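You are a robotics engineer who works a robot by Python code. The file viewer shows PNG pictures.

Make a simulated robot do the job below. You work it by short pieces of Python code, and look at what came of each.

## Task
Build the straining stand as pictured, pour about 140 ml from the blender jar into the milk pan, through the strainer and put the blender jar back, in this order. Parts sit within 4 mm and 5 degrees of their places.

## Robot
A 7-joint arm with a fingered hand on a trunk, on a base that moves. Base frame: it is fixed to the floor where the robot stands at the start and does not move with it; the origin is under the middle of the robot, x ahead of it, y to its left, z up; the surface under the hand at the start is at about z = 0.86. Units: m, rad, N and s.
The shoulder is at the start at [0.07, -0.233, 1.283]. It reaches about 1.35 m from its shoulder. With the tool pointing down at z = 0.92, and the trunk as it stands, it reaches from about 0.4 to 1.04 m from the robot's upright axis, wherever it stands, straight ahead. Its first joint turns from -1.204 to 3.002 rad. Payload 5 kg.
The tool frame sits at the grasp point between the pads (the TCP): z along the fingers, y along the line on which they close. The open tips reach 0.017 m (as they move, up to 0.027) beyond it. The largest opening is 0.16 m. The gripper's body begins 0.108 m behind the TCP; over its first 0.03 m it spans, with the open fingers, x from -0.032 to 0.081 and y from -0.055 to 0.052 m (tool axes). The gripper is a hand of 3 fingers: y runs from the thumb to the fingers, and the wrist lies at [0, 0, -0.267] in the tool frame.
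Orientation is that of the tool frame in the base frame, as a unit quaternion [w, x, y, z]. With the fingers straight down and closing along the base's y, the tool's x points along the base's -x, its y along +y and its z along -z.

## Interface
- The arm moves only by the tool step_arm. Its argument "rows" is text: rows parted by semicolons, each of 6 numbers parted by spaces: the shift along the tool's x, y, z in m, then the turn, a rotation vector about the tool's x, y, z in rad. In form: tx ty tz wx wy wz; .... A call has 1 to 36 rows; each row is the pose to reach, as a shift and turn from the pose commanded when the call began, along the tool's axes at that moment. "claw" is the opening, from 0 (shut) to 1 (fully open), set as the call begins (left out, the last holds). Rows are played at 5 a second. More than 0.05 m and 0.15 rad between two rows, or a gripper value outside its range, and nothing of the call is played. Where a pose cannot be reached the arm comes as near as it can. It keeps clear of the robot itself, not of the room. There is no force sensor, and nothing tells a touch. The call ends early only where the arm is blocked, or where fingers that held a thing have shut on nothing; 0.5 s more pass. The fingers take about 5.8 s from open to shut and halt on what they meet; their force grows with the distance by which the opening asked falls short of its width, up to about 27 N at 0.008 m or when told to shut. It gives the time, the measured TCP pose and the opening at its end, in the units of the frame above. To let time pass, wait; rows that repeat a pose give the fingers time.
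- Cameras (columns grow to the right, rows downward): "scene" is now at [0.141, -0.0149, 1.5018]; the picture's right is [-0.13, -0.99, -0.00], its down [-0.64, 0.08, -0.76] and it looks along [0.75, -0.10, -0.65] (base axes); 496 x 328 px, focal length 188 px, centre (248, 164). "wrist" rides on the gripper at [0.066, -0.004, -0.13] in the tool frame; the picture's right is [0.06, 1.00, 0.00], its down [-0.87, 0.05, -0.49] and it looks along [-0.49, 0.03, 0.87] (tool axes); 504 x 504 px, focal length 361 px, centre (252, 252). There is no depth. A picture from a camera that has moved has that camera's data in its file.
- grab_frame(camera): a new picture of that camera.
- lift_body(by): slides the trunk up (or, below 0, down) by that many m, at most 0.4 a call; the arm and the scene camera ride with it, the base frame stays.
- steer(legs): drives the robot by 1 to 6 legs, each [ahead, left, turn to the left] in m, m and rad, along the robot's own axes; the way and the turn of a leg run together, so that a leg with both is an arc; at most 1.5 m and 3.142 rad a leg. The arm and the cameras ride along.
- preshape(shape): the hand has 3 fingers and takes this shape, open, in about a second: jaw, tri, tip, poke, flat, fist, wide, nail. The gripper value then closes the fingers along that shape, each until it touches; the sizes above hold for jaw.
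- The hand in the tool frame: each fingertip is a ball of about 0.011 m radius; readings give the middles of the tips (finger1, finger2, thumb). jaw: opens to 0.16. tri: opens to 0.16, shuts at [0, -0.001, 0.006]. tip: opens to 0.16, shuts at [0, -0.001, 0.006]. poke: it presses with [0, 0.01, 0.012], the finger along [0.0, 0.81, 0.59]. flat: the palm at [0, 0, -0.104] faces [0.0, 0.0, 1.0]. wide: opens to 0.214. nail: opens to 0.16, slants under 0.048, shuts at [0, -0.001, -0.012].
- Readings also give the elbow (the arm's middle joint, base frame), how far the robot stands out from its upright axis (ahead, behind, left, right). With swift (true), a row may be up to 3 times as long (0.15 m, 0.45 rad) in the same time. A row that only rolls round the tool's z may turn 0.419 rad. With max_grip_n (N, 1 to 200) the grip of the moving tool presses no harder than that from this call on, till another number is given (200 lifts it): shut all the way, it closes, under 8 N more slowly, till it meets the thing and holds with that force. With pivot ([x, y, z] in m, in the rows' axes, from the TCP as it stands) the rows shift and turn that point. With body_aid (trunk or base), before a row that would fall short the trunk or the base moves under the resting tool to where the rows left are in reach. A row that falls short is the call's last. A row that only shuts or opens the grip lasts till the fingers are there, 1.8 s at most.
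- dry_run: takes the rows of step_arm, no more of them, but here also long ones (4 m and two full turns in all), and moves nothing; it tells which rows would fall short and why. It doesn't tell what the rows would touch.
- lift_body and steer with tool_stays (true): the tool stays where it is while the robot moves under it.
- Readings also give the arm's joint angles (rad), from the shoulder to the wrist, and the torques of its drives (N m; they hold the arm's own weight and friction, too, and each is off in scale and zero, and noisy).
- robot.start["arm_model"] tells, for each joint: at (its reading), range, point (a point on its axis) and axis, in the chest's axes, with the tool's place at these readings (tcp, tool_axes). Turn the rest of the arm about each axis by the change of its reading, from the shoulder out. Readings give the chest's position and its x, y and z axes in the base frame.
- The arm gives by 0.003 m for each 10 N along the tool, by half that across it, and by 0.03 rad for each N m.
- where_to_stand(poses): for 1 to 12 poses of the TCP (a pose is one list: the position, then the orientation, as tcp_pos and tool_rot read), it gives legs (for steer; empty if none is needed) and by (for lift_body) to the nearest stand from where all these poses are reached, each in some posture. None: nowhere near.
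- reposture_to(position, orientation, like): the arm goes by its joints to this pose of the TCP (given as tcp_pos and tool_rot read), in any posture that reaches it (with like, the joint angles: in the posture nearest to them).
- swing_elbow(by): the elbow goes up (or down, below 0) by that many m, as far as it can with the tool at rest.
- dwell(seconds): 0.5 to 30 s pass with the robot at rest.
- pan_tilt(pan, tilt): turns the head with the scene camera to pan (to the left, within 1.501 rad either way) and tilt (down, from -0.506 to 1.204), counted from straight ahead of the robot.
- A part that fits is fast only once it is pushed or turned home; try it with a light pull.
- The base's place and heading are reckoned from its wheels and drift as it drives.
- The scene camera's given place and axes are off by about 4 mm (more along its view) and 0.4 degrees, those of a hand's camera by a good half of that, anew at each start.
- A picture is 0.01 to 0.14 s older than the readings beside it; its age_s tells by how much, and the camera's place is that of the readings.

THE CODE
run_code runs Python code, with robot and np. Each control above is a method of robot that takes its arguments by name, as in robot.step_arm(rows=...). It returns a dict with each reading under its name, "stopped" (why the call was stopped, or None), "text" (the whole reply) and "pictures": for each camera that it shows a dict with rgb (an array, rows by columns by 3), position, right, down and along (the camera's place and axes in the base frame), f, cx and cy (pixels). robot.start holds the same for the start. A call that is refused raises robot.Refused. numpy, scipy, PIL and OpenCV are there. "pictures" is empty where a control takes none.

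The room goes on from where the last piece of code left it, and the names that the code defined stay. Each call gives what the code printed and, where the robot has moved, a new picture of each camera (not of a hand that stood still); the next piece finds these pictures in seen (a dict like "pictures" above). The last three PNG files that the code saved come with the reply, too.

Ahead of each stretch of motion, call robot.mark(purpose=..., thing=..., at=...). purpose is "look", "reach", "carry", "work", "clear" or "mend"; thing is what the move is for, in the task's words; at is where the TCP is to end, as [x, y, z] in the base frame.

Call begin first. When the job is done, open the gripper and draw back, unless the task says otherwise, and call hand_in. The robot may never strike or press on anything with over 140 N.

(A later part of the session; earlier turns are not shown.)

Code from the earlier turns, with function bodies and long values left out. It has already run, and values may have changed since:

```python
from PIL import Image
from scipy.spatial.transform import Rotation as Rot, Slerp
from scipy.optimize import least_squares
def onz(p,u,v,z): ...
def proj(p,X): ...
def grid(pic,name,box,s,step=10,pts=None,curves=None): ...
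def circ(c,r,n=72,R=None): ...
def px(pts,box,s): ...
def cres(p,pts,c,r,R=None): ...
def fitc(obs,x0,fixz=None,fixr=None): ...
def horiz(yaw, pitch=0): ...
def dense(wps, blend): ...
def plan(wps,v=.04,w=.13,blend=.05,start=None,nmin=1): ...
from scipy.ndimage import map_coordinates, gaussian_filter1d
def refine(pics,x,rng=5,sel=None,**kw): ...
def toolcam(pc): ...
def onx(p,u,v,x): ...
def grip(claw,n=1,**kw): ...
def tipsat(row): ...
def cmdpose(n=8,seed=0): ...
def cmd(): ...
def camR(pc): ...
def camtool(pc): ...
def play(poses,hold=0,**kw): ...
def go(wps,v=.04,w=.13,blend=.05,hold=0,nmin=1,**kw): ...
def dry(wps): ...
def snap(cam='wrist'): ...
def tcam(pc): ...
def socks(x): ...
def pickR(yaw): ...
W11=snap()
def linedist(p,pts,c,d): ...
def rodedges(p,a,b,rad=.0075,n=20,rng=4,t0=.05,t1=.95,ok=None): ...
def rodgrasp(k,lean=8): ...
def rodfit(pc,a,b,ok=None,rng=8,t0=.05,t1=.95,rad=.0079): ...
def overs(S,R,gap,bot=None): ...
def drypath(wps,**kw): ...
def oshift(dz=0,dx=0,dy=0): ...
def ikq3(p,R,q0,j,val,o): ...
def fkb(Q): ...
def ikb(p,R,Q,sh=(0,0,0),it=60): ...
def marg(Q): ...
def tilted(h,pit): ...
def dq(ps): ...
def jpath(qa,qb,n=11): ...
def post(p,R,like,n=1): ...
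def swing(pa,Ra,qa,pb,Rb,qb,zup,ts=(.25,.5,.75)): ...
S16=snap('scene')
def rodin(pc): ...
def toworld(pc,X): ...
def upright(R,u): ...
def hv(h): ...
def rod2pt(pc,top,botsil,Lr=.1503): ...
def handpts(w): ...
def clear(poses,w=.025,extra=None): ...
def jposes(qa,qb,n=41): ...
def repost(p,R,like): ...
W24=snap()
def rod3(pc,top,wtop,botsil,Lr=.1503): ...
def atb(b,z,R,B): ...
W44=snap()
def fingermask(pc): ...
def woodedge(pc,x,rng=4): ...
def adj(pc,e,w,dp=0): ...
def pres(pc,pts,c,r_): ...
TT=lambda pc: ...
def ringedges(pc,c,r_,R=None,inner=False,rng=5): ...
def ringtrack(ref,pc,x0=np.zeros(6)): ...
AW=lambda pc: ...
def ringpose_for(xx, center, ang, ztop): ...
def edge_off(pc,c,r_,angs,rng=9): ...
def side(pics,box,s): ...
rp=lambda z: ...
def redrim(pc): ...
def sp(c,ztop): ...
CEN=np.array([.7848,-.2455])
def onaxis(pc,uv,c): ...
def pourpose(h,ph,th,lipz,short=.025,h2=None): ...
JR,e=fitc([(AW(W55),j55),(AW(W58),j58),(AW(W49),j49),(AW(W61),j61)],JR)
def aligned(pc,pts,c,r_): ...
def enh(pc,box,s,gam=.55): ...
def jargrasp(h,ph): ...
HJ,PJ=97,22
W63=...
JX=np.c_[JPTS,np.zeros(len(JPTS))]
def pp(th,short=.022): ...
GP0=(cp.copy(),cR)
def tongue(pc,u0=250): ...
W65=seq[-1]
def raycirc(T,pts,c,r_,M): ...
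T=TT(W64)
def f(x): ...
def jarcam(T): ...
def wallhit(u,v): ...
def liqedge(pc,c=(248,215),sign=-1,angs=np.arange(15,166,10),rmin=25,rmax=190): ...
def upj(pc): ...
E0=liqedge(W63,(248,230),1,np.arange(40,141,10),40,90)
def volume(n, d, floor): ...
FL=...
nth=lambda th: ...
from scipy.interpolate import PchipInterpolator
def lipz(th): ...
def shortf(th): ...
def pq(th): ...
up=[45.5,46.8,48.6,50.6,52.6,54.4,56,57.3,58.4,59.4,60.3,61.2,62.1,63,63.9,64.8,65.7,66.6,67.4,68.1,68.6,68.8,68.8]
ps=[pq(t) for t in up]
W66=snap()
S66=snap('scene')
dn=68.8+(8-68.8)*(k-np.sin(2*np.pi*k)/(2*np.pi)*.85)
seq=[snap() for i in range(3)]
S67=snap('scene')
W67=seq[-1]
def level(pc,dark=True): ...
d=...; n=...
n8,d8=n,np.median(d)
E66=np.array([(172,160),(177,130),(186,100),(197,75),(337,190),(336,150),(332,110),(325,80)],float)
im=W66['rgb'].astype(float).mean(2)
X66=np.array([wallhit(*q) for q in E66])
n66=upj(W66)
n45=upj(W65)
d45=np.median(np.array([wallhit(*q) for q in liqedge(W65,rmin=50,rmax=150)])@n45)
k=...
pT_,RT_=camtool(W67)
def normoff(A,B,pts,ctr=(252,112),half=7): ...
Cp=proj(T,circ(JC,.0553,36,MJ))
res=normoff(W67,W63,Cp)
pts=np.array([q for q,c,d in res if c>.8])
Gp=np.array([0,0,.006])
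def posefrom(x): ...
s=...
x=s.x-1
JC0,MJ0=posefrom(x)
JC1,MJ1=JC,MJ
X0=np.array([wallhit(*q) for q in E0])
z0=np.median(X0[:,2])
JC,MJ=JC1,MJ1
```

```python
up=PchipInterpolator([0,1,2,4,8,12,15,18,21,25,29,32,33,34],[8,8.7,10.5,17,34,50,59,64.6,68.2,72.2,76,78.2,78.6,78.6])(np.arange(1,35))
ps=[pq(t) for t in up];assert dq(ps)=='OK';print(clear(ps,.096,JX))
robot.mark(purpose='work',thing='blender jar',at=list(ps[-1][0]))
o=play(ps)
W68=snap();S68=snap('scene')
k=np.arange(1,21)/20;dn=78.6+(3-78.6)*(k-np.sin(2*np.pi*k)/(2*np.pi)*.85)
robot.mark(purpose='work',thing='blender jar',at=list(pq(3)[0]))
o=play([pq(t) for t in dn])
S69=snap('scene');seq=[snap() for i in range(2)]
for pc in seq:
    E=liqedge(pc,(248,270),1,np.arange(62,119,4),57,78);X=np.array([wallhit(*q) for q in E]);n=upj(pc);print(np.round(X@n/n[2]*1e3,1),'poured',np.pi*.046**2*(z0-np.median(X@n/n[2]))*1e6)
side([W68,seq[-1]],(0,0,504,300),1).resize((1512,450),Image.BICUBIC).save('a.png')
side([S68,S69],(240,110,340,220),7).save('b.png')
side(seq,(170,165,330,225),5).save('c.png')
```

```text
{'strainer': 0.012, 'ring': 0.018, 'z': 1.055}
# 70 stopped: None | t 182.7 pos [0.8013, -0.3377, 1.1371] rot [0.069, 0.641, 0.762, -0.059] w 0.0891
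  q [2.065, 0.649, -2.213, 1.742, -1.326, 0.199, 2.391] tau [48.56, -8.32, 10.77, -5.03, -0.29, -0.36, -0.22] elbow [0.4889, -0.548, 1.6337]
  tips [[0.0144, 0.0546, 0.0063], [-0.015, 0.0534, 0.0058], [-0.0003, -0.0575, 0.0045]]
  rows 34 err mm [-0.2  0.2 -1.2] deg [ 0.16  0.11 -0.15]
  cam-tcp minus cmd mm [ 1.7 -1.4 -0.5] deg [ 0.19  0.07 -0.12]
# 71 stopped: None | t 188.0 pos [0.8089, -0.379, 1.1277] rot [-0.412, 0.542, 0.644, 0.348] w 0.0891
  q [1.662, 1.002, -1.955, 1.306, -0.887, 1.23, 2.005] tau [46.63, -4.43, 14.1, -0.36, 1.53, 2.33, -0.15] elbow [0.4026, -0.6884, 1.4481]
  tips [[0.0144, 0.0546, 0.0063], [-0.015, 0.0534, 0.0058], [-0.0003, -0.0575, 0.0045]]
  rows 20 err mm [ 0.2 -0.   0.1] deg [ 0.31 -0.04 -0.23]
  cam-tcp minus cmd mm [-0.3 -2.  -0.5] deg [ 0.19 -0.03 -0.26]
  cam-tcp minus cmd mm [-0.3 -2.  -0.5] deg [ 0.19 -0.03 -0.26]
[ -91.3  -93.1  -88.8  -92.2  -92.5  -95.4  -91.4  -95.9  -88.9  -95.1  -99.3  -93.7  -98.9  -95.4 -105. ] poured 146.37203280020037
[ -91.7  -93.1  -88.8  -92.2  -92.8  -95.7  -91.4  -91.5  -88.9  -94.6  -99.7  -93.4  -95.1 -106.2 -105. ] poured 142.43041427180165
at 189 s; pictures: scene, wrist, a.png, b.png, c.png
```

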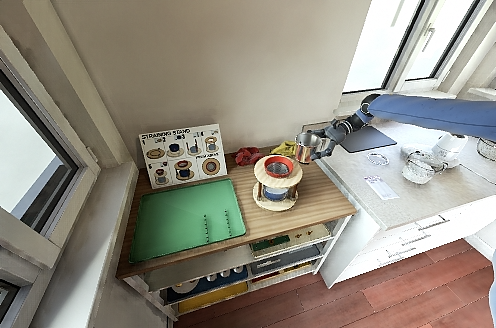

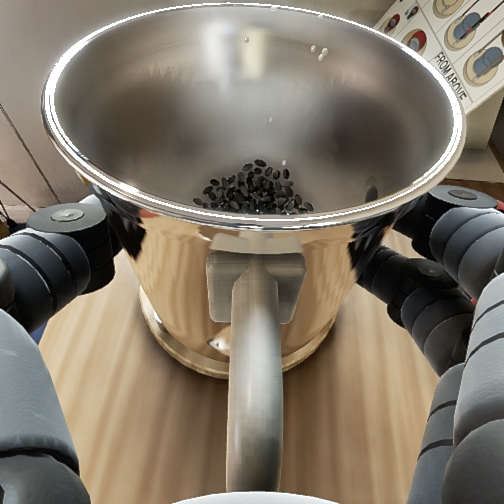

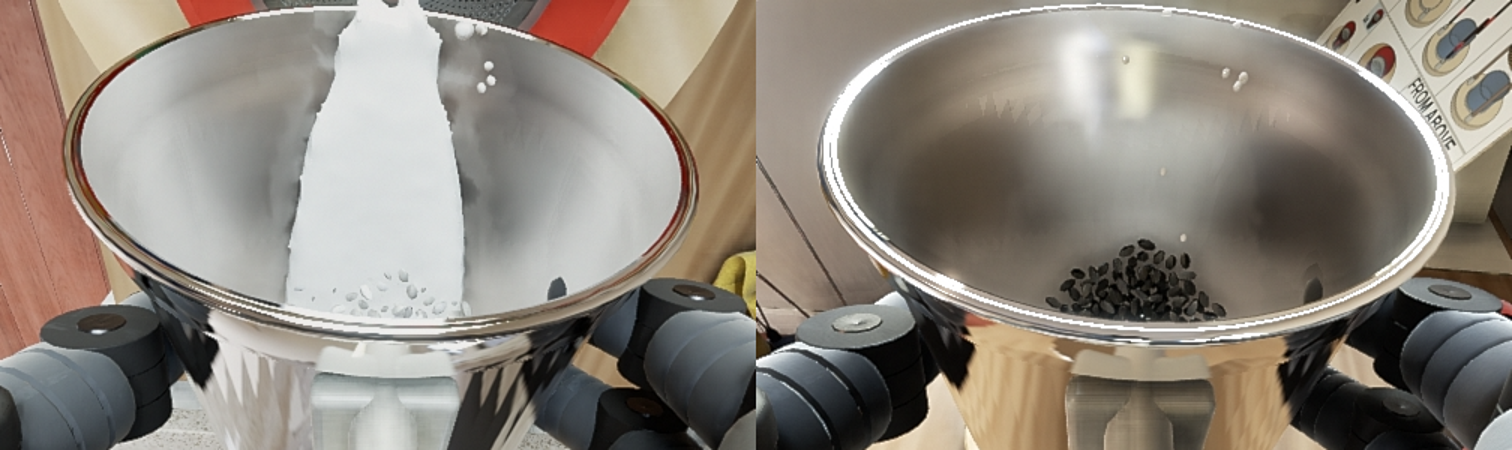

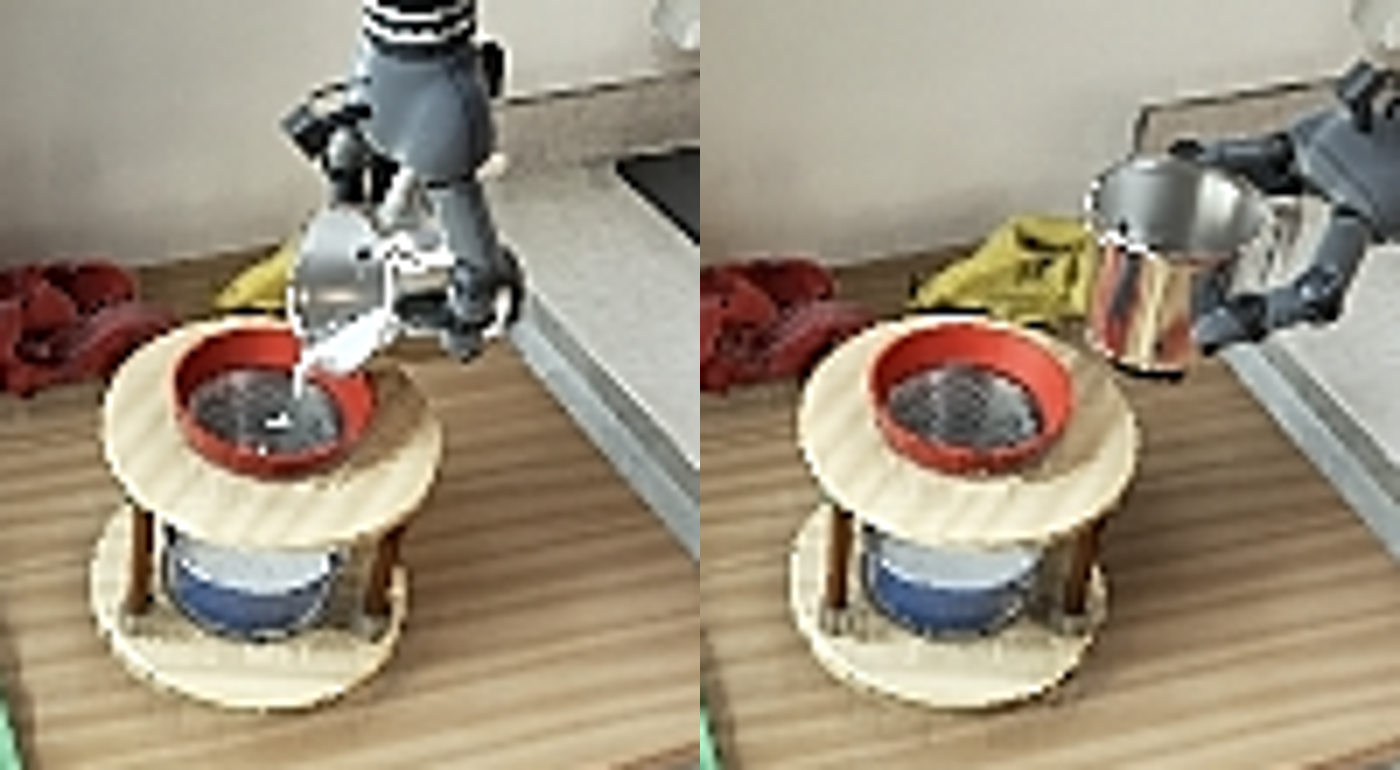

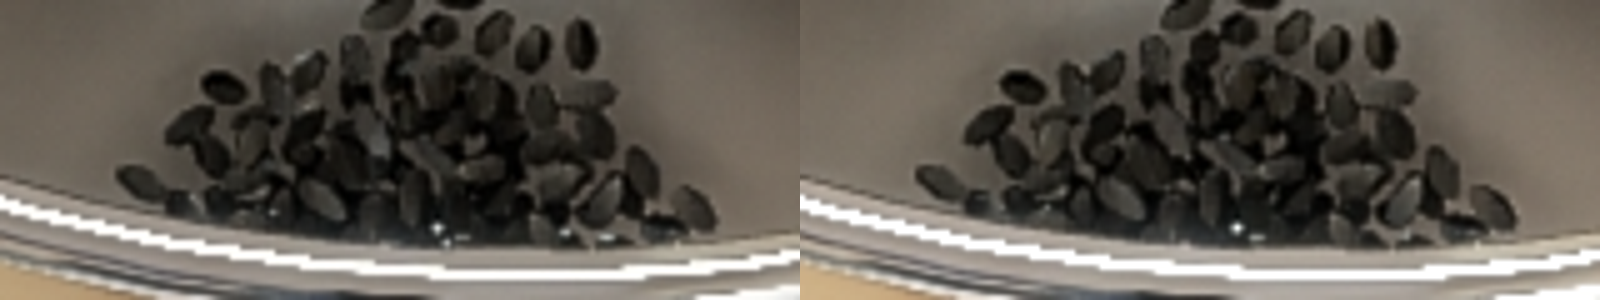

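```python
W69=seq[-1]
gb=GP0[0]+[-.0003,-.0003,-.0022];Rb=horiz(HJ+.2,PJ+.55)
robot.mark(purpose='carry',thing='blender jar',at=list(gb))
ps=plan([(gb+[0,0,.185],Rb),(gb+[0,0,.008],Rb)],start=cmd(),v=.028,blend=.06)
ps+=[(gb+[0,0,.003],Rb),(gb,Rb)]
c=clear(ps,.096,JX);print(c);assert dq(ps)=='OK' and min(c['ring'],c['strainer'])>.012
o=play(ps)
W70=snap();S70=snap('scene')
side([W63,W70],(0,0,504,400),1).resize((1512,600),Image.BICUBIC).save('a.png')
```

```text
{'strainer': 0.031, 'ring': 0.022, 'z': 0.858}
# 72 stopped: None | t 192.7 pos [0.7633, -0.5125, 0.9232] rot [-0.418, 0.549, 0.624, 0.367] w 0.089
  q [1.414, 0.941, -2.147, 0.962, -0.721, 1.468, 1.773] tau [40.91, 5.26, 6.56, -2.9, 0.59, 1.32, 0.0] elbow [0.421, -0.6677, 1.3576]
  tips [[0.0144, 0.0546, 0.0063], [-0.015, 0.0534, 0.0058], [-0.0003, -0.0575, 0.0045]]
  rows 15 err mm [0.3 1.1 1. ] deg [0.13 0.07 0.15]
  cam-tcp minus cmd mm [ 0.9 -1.6  1. ] deg [ 0.14 -0.08  0.16]
at 193 s; pictures: scene, wrist, a.png
```

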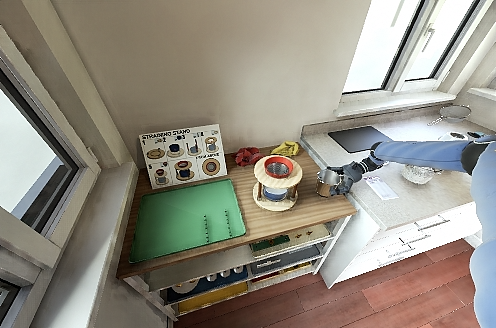

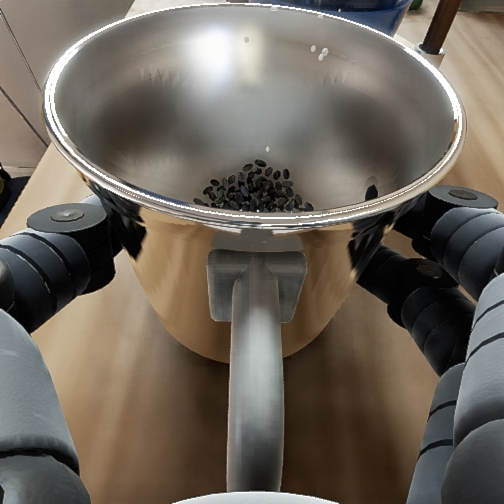

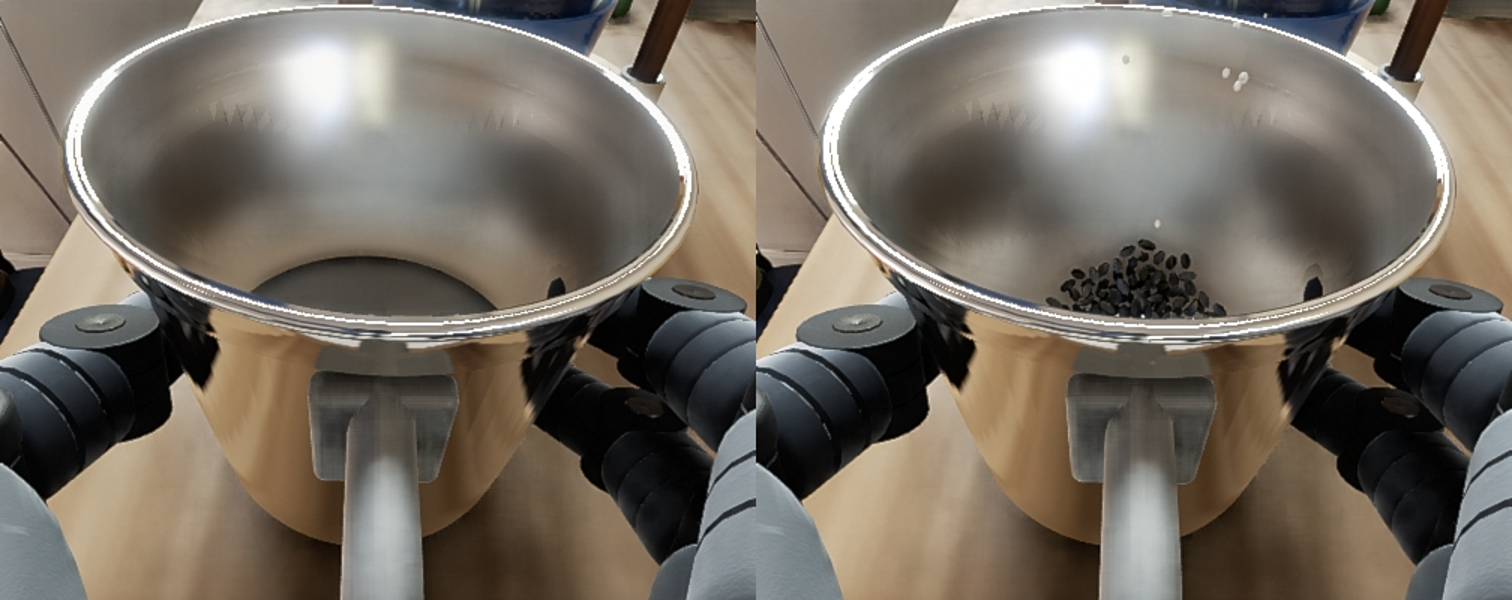

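```python
pe=gb+[0,0,.135]-.02*hv(HJ)
robot.mark(purpose='clear',thing='blender jar',at=list(pe))
o=grip(.135/.16)
W71=snap();assert o['gripper_width']>.125
ps=plan([(gb+[0,0,.04]-.015*hv(HJ),Rb),(pe,Rb)],start=cmd(),v=.028,blend=.03);assert dq(ps)=='OK'
o=play(ps,claw=1)
W72=snap();S72=snap('scene')
PC=np.array([.786,-.2465])
grid(AW(W72),'a.png',(220,0,400,150),8,10,curves=[circ([*PC,.938],.069),circ([*PC,.8825],.0572)])
grid(AW(W72),'b.png',(0,0,504,504),2.5,20,curves=[circ(JR[:3],JR[3])])
grid(S72,'c.png',(225,130,365,225),9,0)
```

```text
# 73 stopped: None | t 194.3 pos [0.7637, -0.513, 0.9221] rot [-0.419, 0.549, 0.624, 0.366] w 0.1336
  q [1.414, 0.941, -2.147, 0.962, -0.721, 1.466, 1.775] tau [42.36, 4.8, 6.77, -4.03, 0.79, 1.58, -0.07] elbow [0.421, -0.6677, 1.3576]
  tips [[0.0152, 0.0785, 0.0075], [-0.0161, 0.0783, 0.0061], [-0.0003, -0.0787, 0.0042]]
  cam-tcp minus cmd mm [ 0.9 -0.7 -0.2] deg [-0.05  0.19  0.19]
# 74 stopped: None | t 196.1 pos [0.7653, -0.5338, 1.0573] rot [-0.418, 0.55, 0.624, 0.366] w 0.1598
  q [1.688, 1.016, -2.276, 1.094, -0.846, 1.489, 1.775] tau [39.45, -5.65, 8.3, -4.06, 0.87, 1.56, -0.24] elbow [0.3911, -0.6953, 1.4486]
  tips [[0.0157, 0.0907, 0.0065], [-0.0148, 0.0906, 0.006], [-0.0004, -0.0917, 0.0047]]
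  rows 7 err mm [-0.2 -0.3  0.1] deg [0.01 0.18 0.13]
  cam-tcp minus cmd mm [ 0.5 -2.4  0.7] deg [-0.06  0.   -0.02]
at 196 s; pictures: scene, wrist, a.png, b.png, c.png
```

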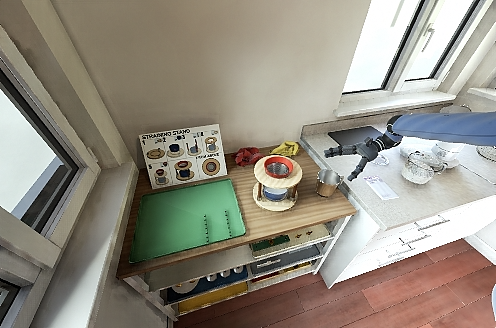

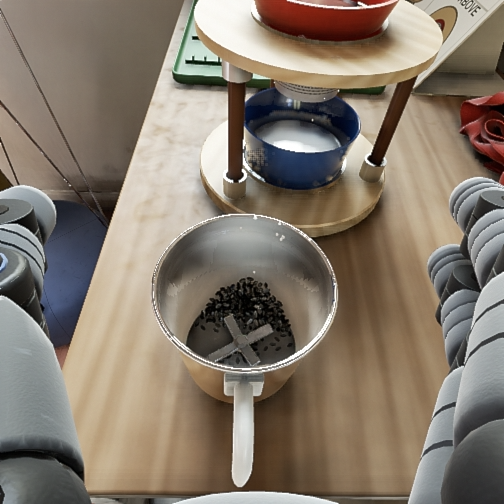

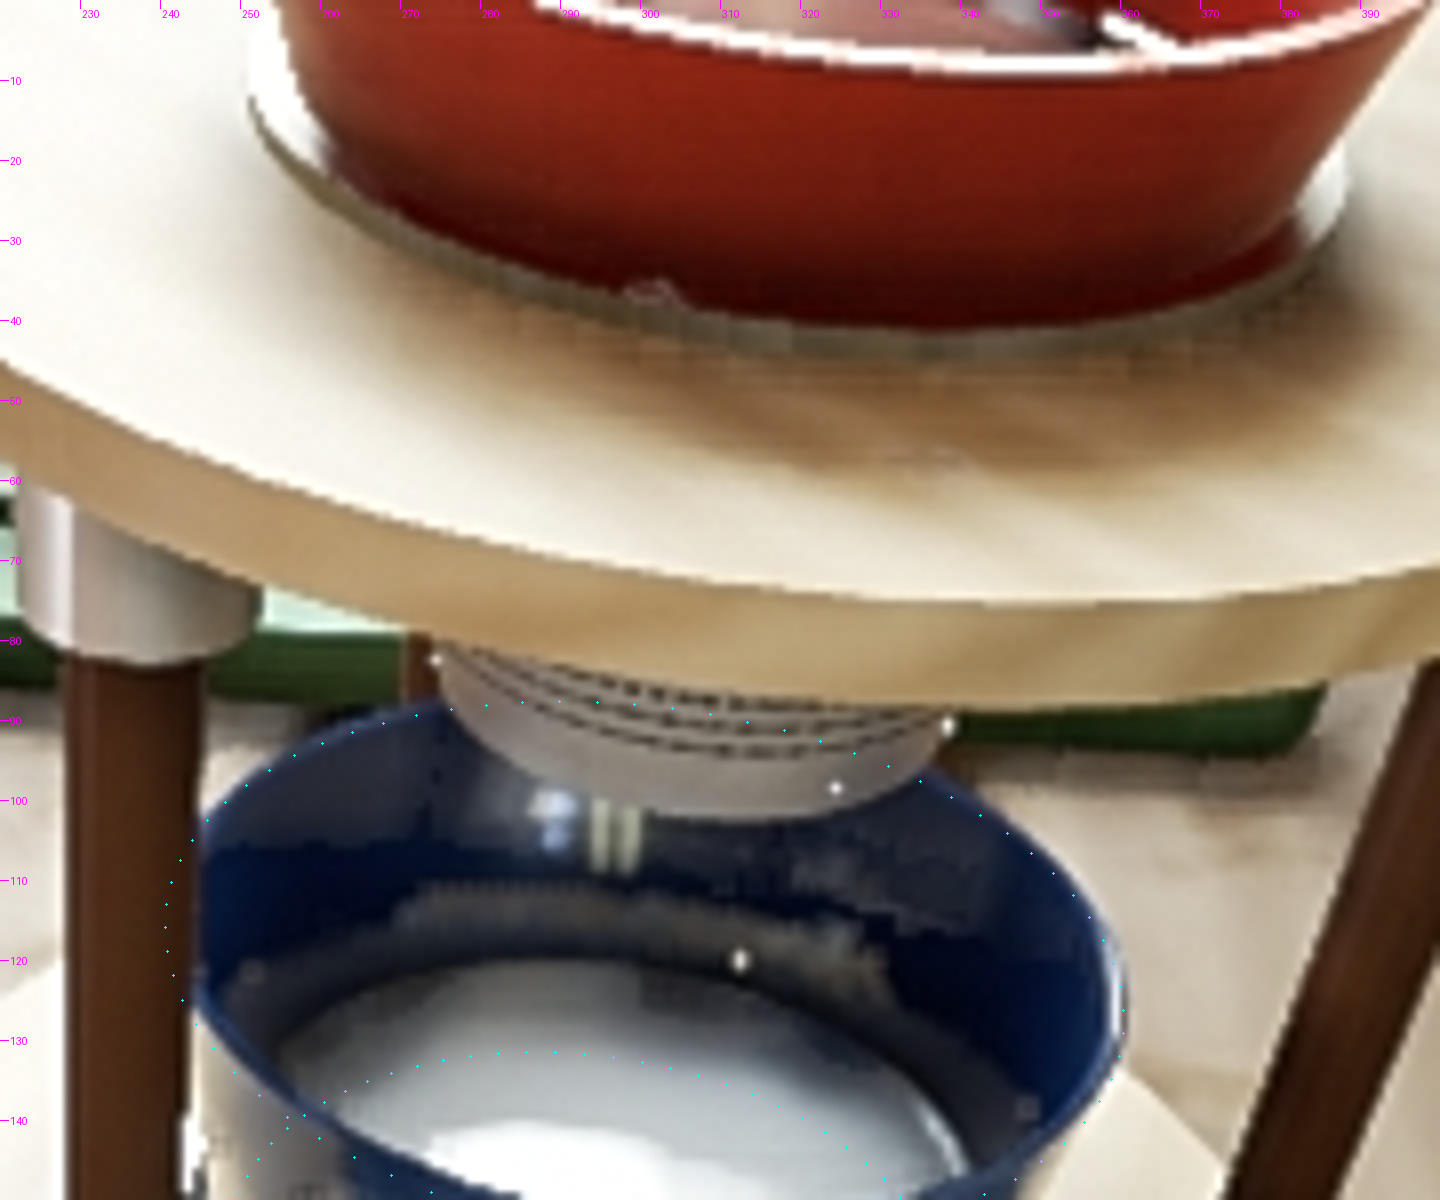

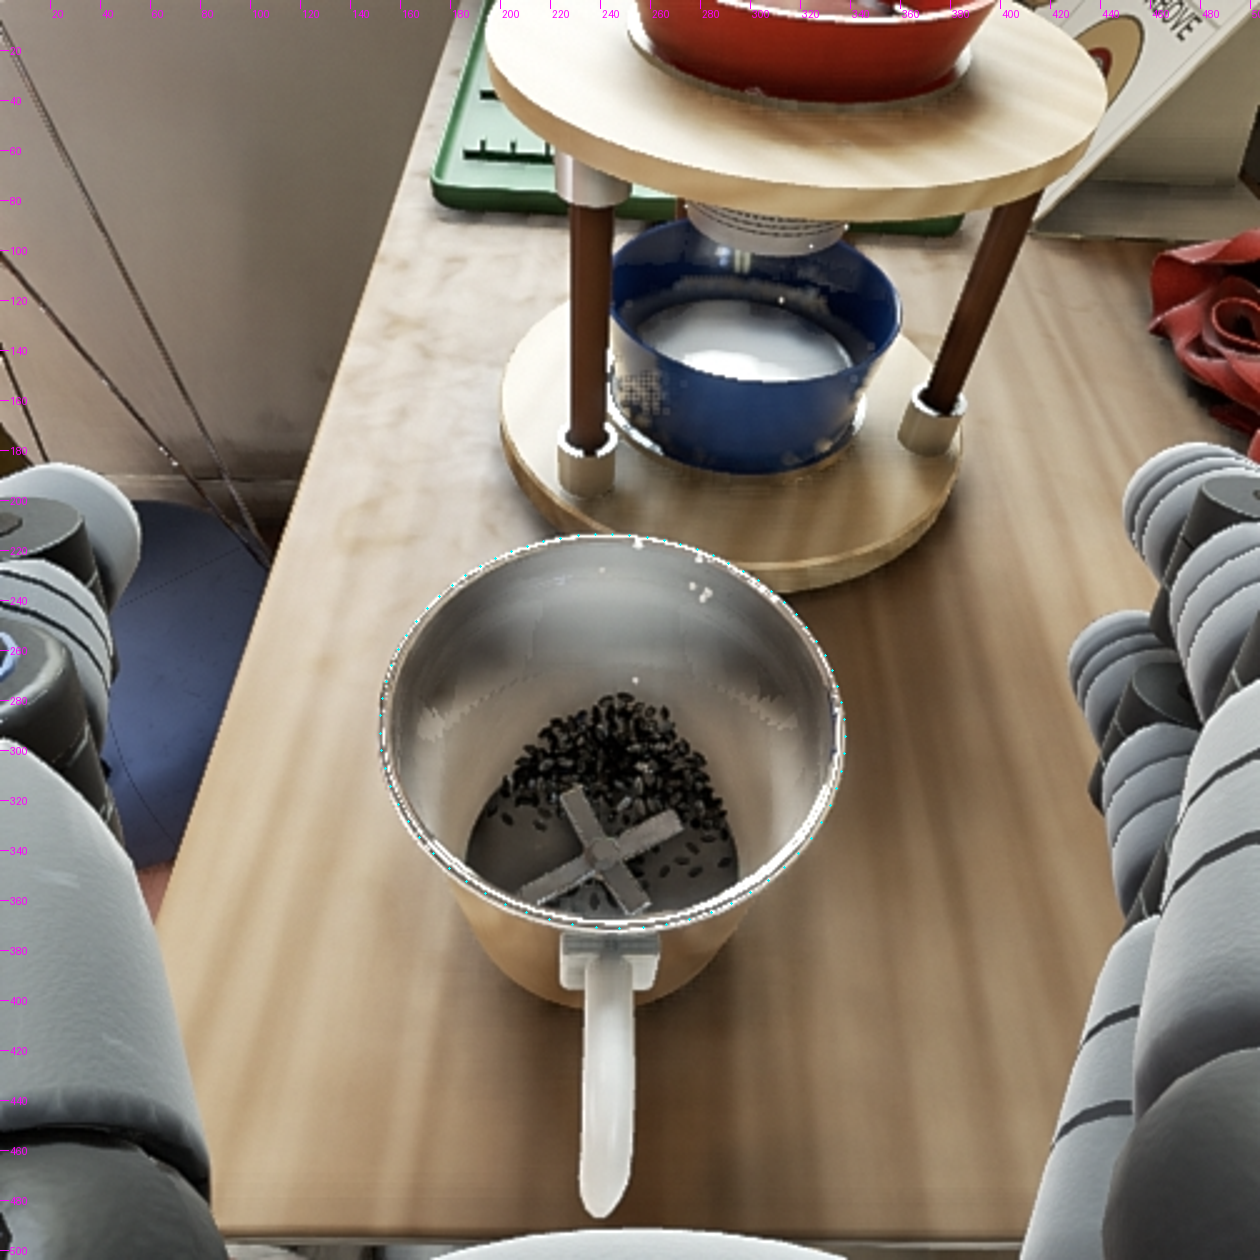

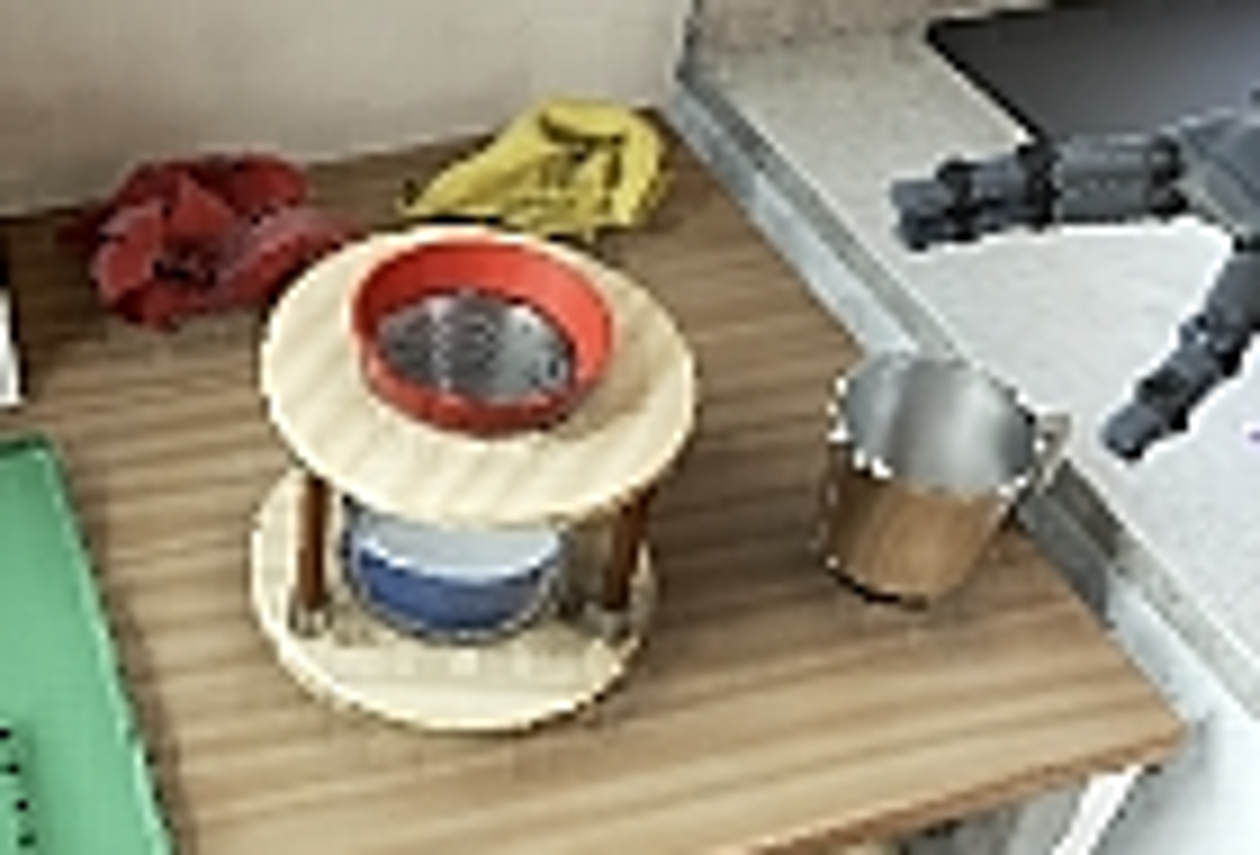

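```python
def panview(pc,sel=None):
    x,e,ob=refine([AW(pc)],[*PC,.938,.069],rng=4,fixr=.069,fixz=.938,sel=sel);print('rim',x,e);return x
x11=panview(W11);f11=refine([AW(W11)],[*x11[:2],.8825,.0572],rng=5,fixz=.8825);print(f11[:2]);f11p=f11[2][0][1]
grid(AW(W24),'a.png',(85,280,275,504),5,10,curves=[circ([*PC,.938],.069),circ([*PC,.8825],.0572)])
grid(enh(AW(W44),0,0,.6),'b.png',(135,130,300,280),7,10,curves=[circ([*PC,.938],.069),circ([*PC,.8825],.0572)])
grid(enh(AW(W72),0,0,.6),'c.png',(225,75,375,200),9,10)
```

```text
rim [ 0.7862 -0.2467  0.938   0.069 ] 0.28
(array([ 0.787 , -0.2467,  0.8825,  0.0576]), np.float64(0.17))
at 196 s; pictures: a.png, b.png, c.png
```

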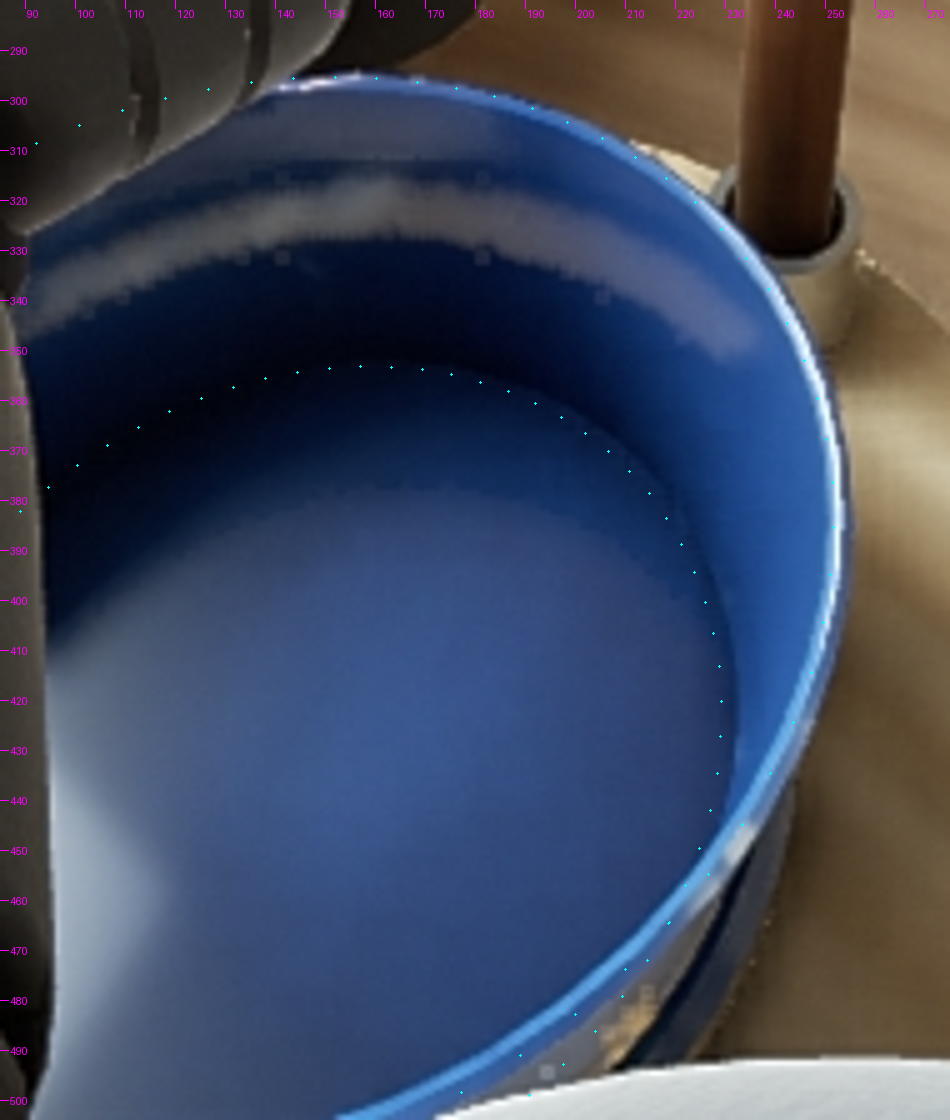

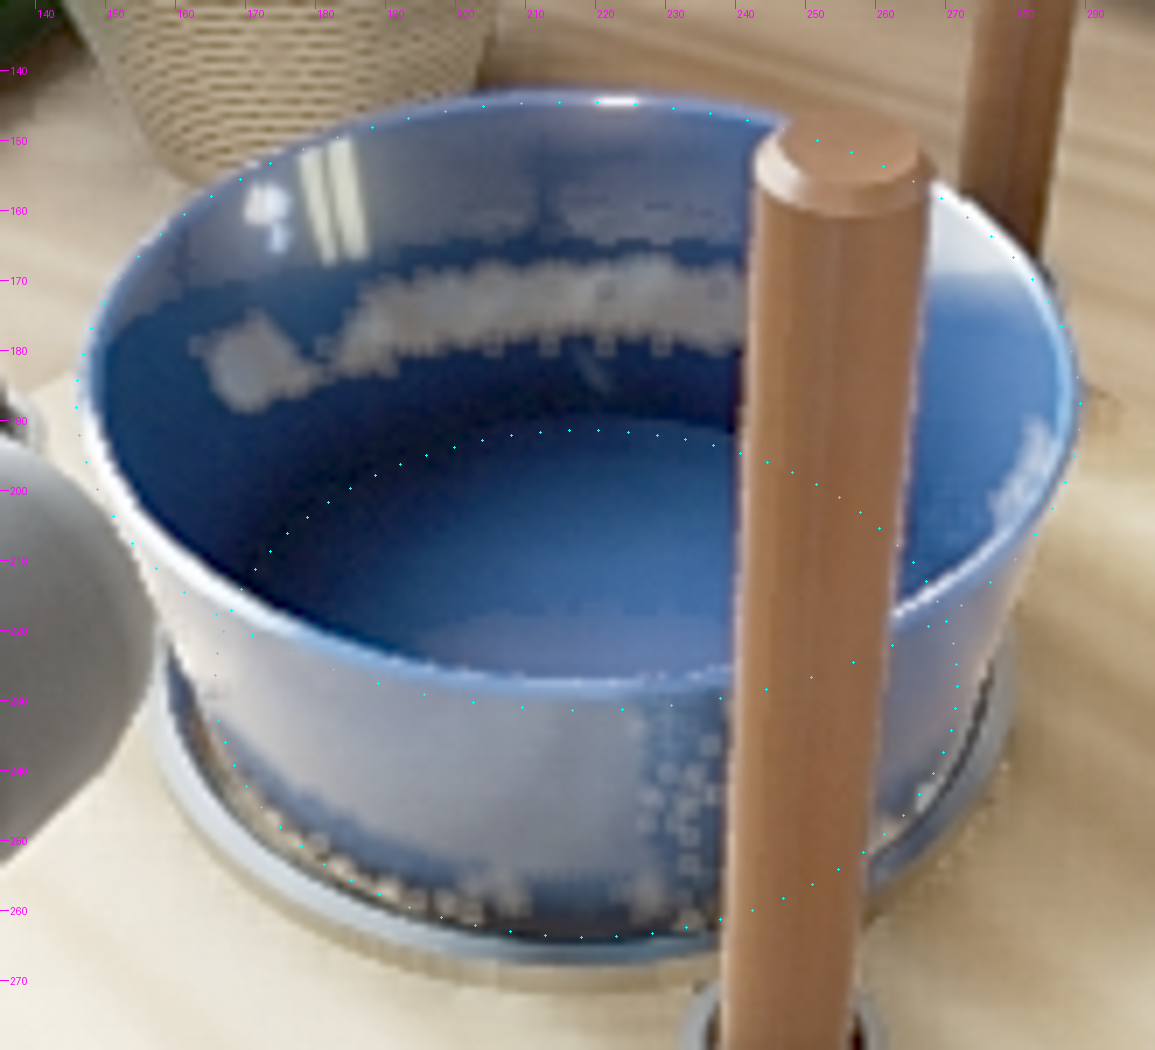

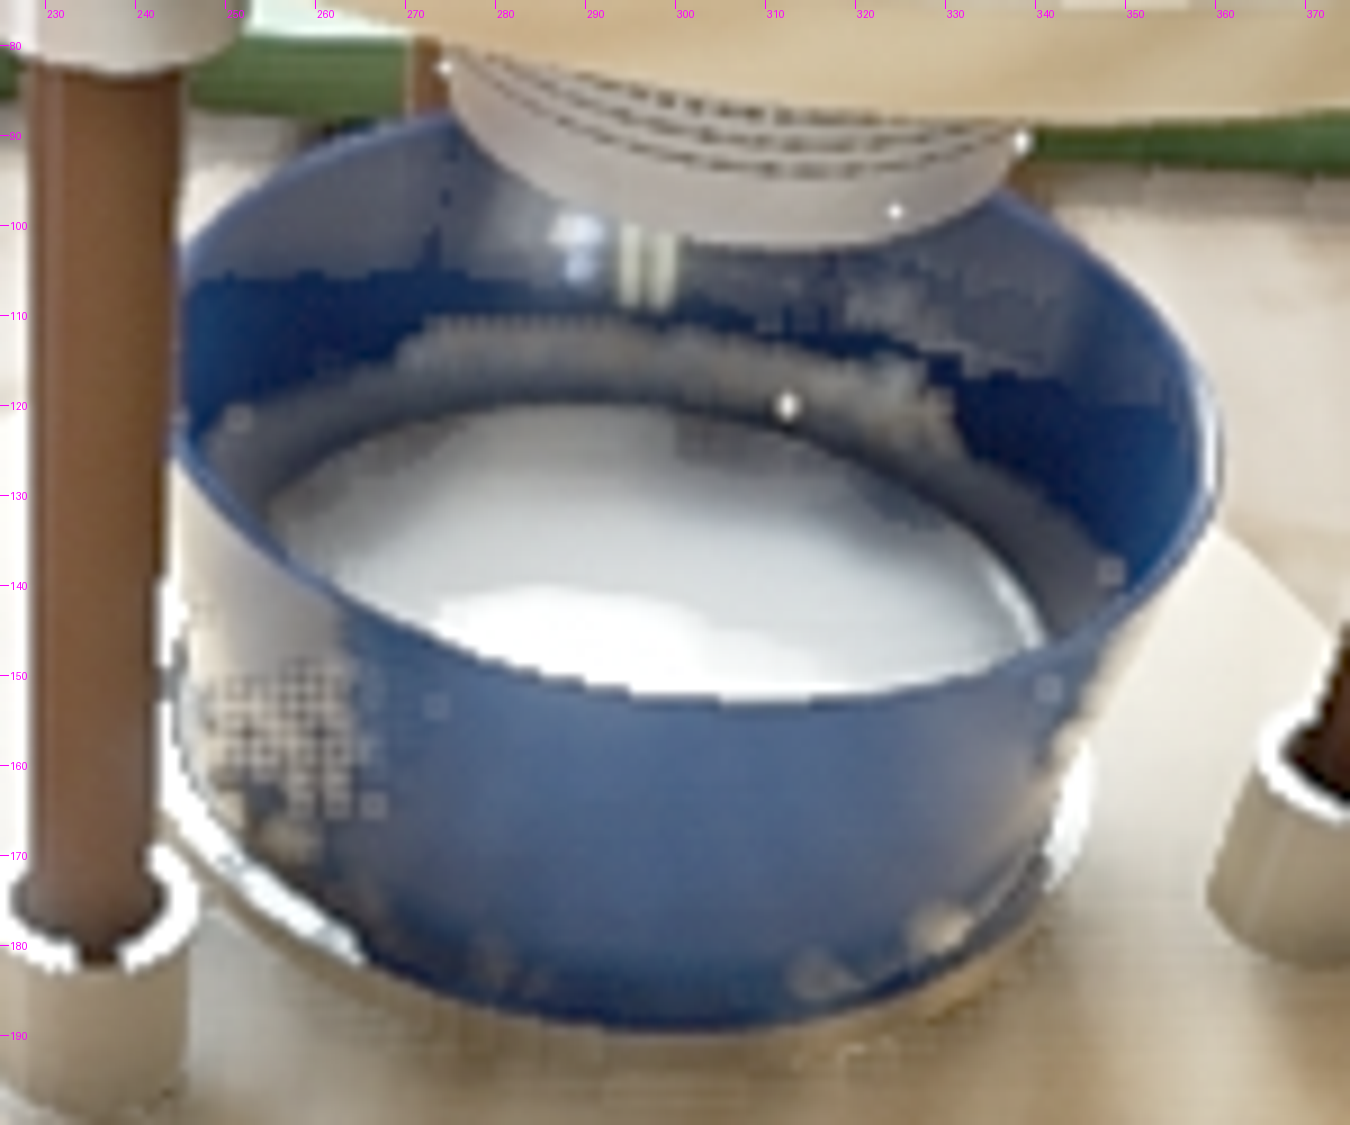

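```python
def depth(pc,rim,pts):
    A=AW(pc);c,e=fitc([(A,rim)],[*PC,.938,.069],fixr=.069,fixz=.938)
    rr=lambda z:.0576+(z-.8825)*(.0668-.0576)/(.938-.8825)
    s=least_squares(lambda x:pres(A,pts,np.r_[c[:2],x[0]],rr(x[0])),[.89],x_scale=.001);print(c,e,'z',s.x,round(s.fun.std(),2));return s.x[0],rr(s.x[0])
zf1,_=depth(W24,px([(280,83),(370,72),(480,87),(600,130),(700,195),(790,300),(845,440),(853,540),(835,660),(790,790)],(85,280),5),px([(380,360),(500,380),(600,425),(680,510),(725,620),(737,720),(725,820)],(85,280),5))
zf2,_=depth(W44,px([(80,380),(110,285),(210,185),(370,115),(560,87),(760,110),(980,212),(1060,310),(1080,390),(1055,490),(580,696),(300,645),(130,525)],(135,130),7),px([(560,418),(650,418),(730,432),(470,432)],(135,130),7))
zl,rl=depth(W72,px([(190,238),(260,177),(350,131),(430,110),(1020,192),(1120,265),(1200,370),(1223,455),(1205,545),(1120,622),(950,695),(760,715),(560,692),(380,630),(240,540)],(225,75),9),px([(275,512),(350,455),(450,418),(580,402),(700,410),(820,442),(930,500),(1000,565),(1045,640)],(225,75),9))
for zf in (zf1,zf2,.8825): print('ml',np.pi*(zl-zf)*((rl+.0576)/2)**2*1e6)
A=AW(W72)
print('ring',refine([A],[*CEN,1.039,.1133],rng=3,fixr=.1133,sel=lambda a,q:180<a<360)[:2])
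print('flange',fitc([(A,px([(248,100),(290,180),(400,255),(560,318),(760,352),(950,360),(1150,335),(1290,270),(1350,190)],(220,0),8))],[*CEN,1.039,.0625],fixz=1.0395))
print('sockets',onz(A,234.5,175,.9049),onz(A,375.5,159.5,.9049))
print('jar',refine([A],JR,rng=3,fixr=JR[3],fixz=JR[2])[:2],JR)
side([S16,S72],(110,115,400,290),2).save('a.png')
```

```text
[ 0.7873 -0.2485  0.938   0.069 ] 0.55 z [0.8828] 0.65
[ 0.7884 -0.2448  0.938   0.069 ] 0.44 z [0.883] 0.35
[ 0.7863 -0.2435  0.938   0.069 ] 0.74 z [0.8965] 0.81
ml 148.47444361184367
ml 146.49796332399978
ml 151.53389806800357
ring (array([ 0.7844, -0.2447,  1.0415,  0.1133]), np.float64(0.18))
flange (array([ 0.7859, -0.2358,  1.0395,  0.0651]), np.float64(0.9))
sockets [ 0.7231 -0.3218  0.9049] [ 0.8821 -0.2581  0.9049]
jar (array([ 0.7629, -0.5071,  0.9814,  0.0566]), np.float64(0.57)) [ 0.7626 -0.5073  0.9814  0.0566]
at 196 s; pictures: a.png
```

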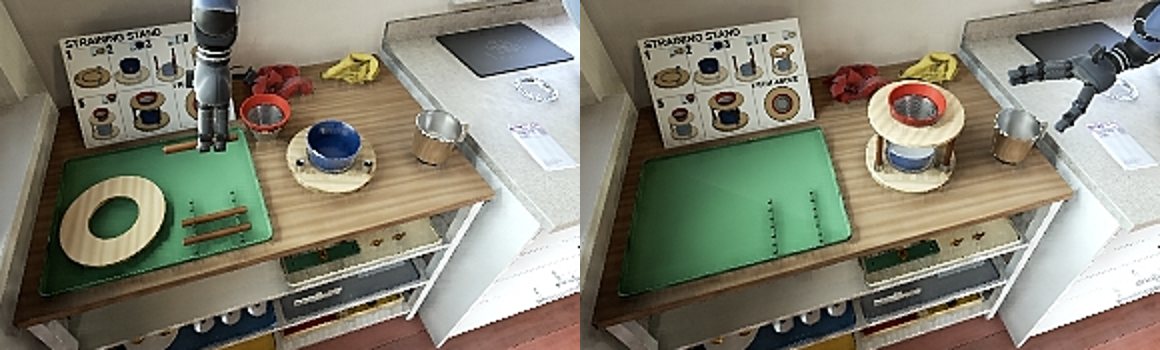

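```python
pf=pe+[-.02,-.02,.08]
ps=plan([(pf,Rb)],start=cmd(),v=.035);assert dq(ps)=='OK'
robot.mark(purpose='clear',thing='blender jar',at=list(pf))
o=play(ps)
W73=snap();grid(W73,'a.png',(150,0,480,340),4,0)
```

```text
# 75 stopped: None | t 197.5 pos [0.7475, -0.5543, 1.1383] rot [-0.416, 0.551, 0.624, 0.366] w 0.1598
  q [1.897, 1.054, -2.416, 1.171, -0.922, 1.525, 1.756] tau [38.34, -14.37, 9.19, -4.34, 0.81, 1.57, -0.1] elbow [0.363, -0.7101, 1.5001]
  tips [[0.0157, 0.0907, 0.0065], [-0.0148, 0.0906, 0.006], [-0.0004, -0.0917, 0.0047]]
  rows 5 err mm [ 2.  -0.8  1.1] deg [-0.16  0.08 -0.03]
  cam-tcp minus cmd mm [ 2.3 -0.6  1. ] deg [-0.07  0.01 -0.03]
at 198 s; pictures: scene, wrist, a.png
```

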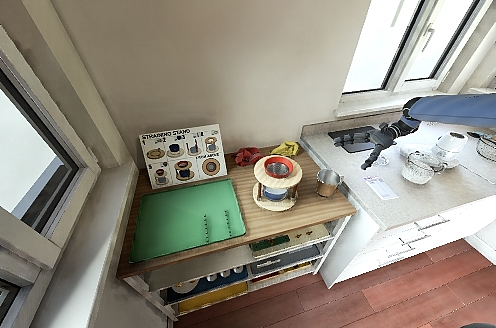

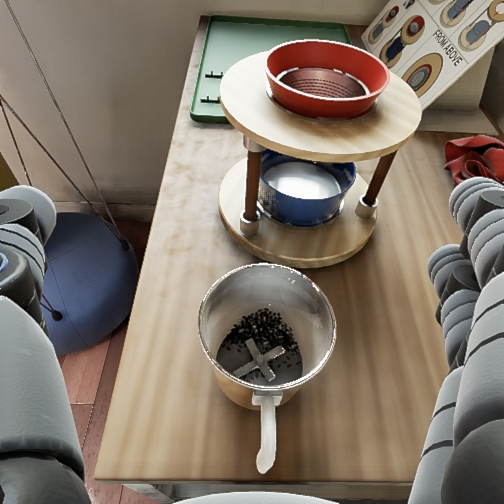

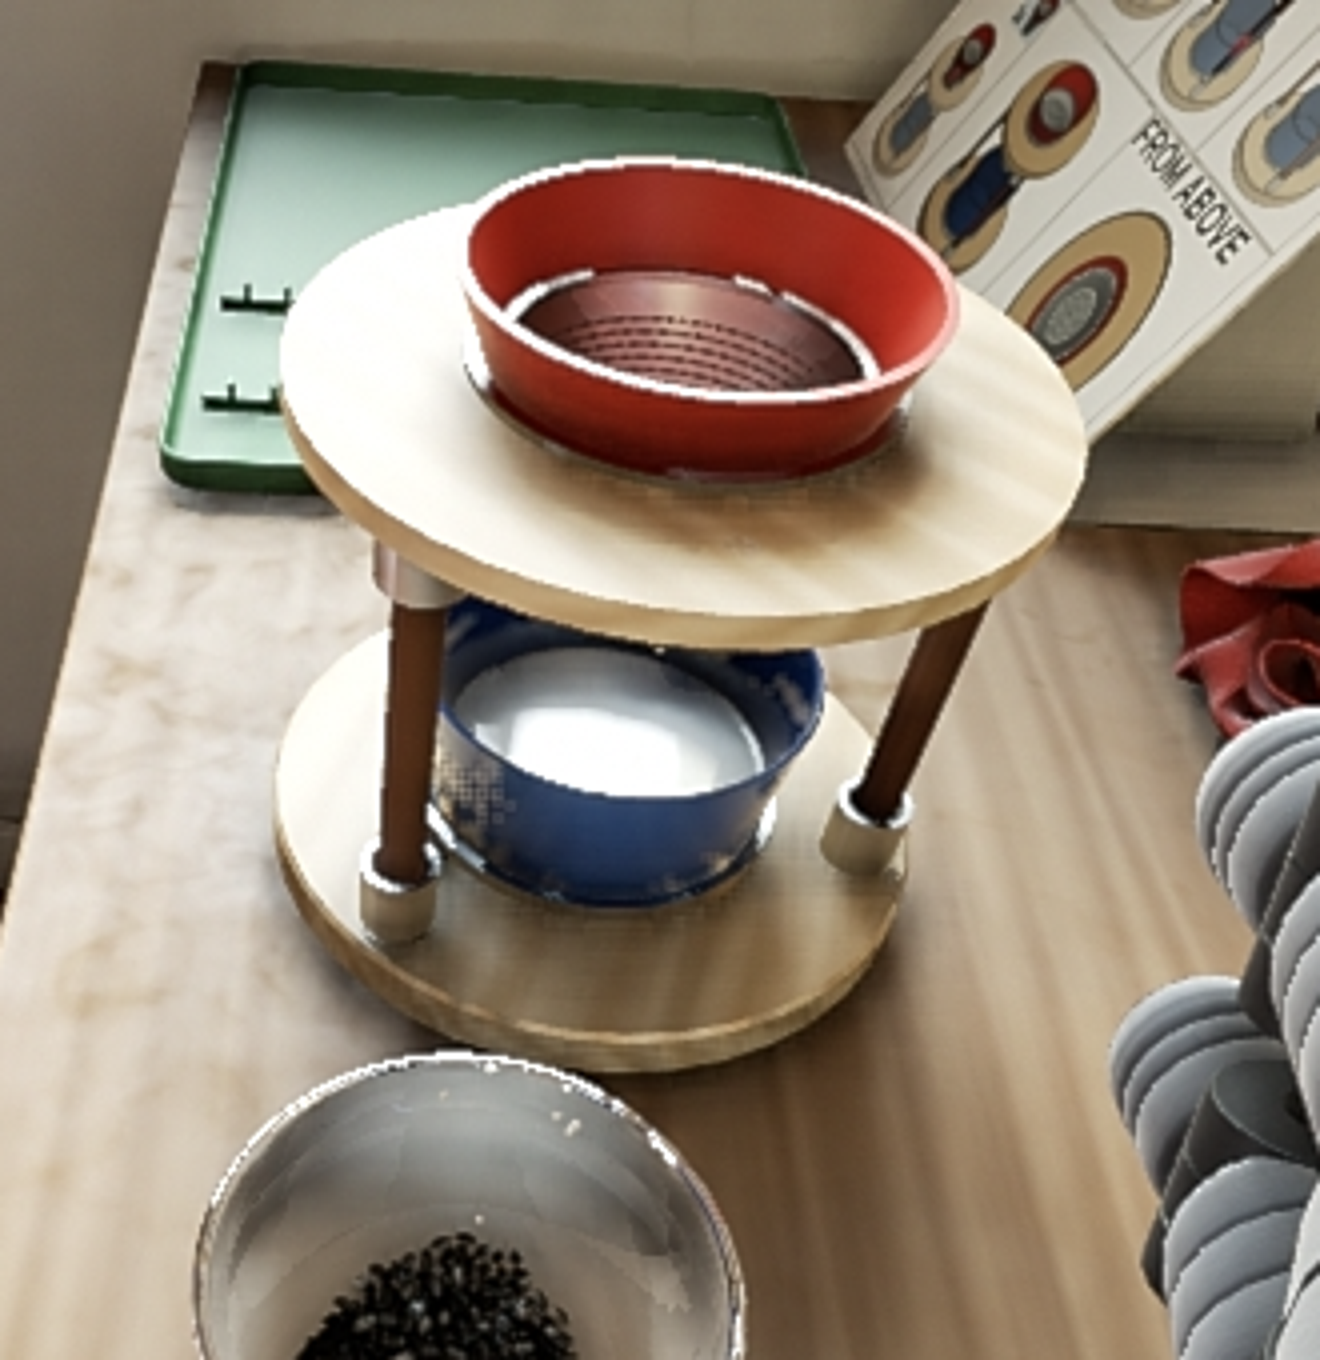

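Request:
hand_in()

```text
Handed in.
```

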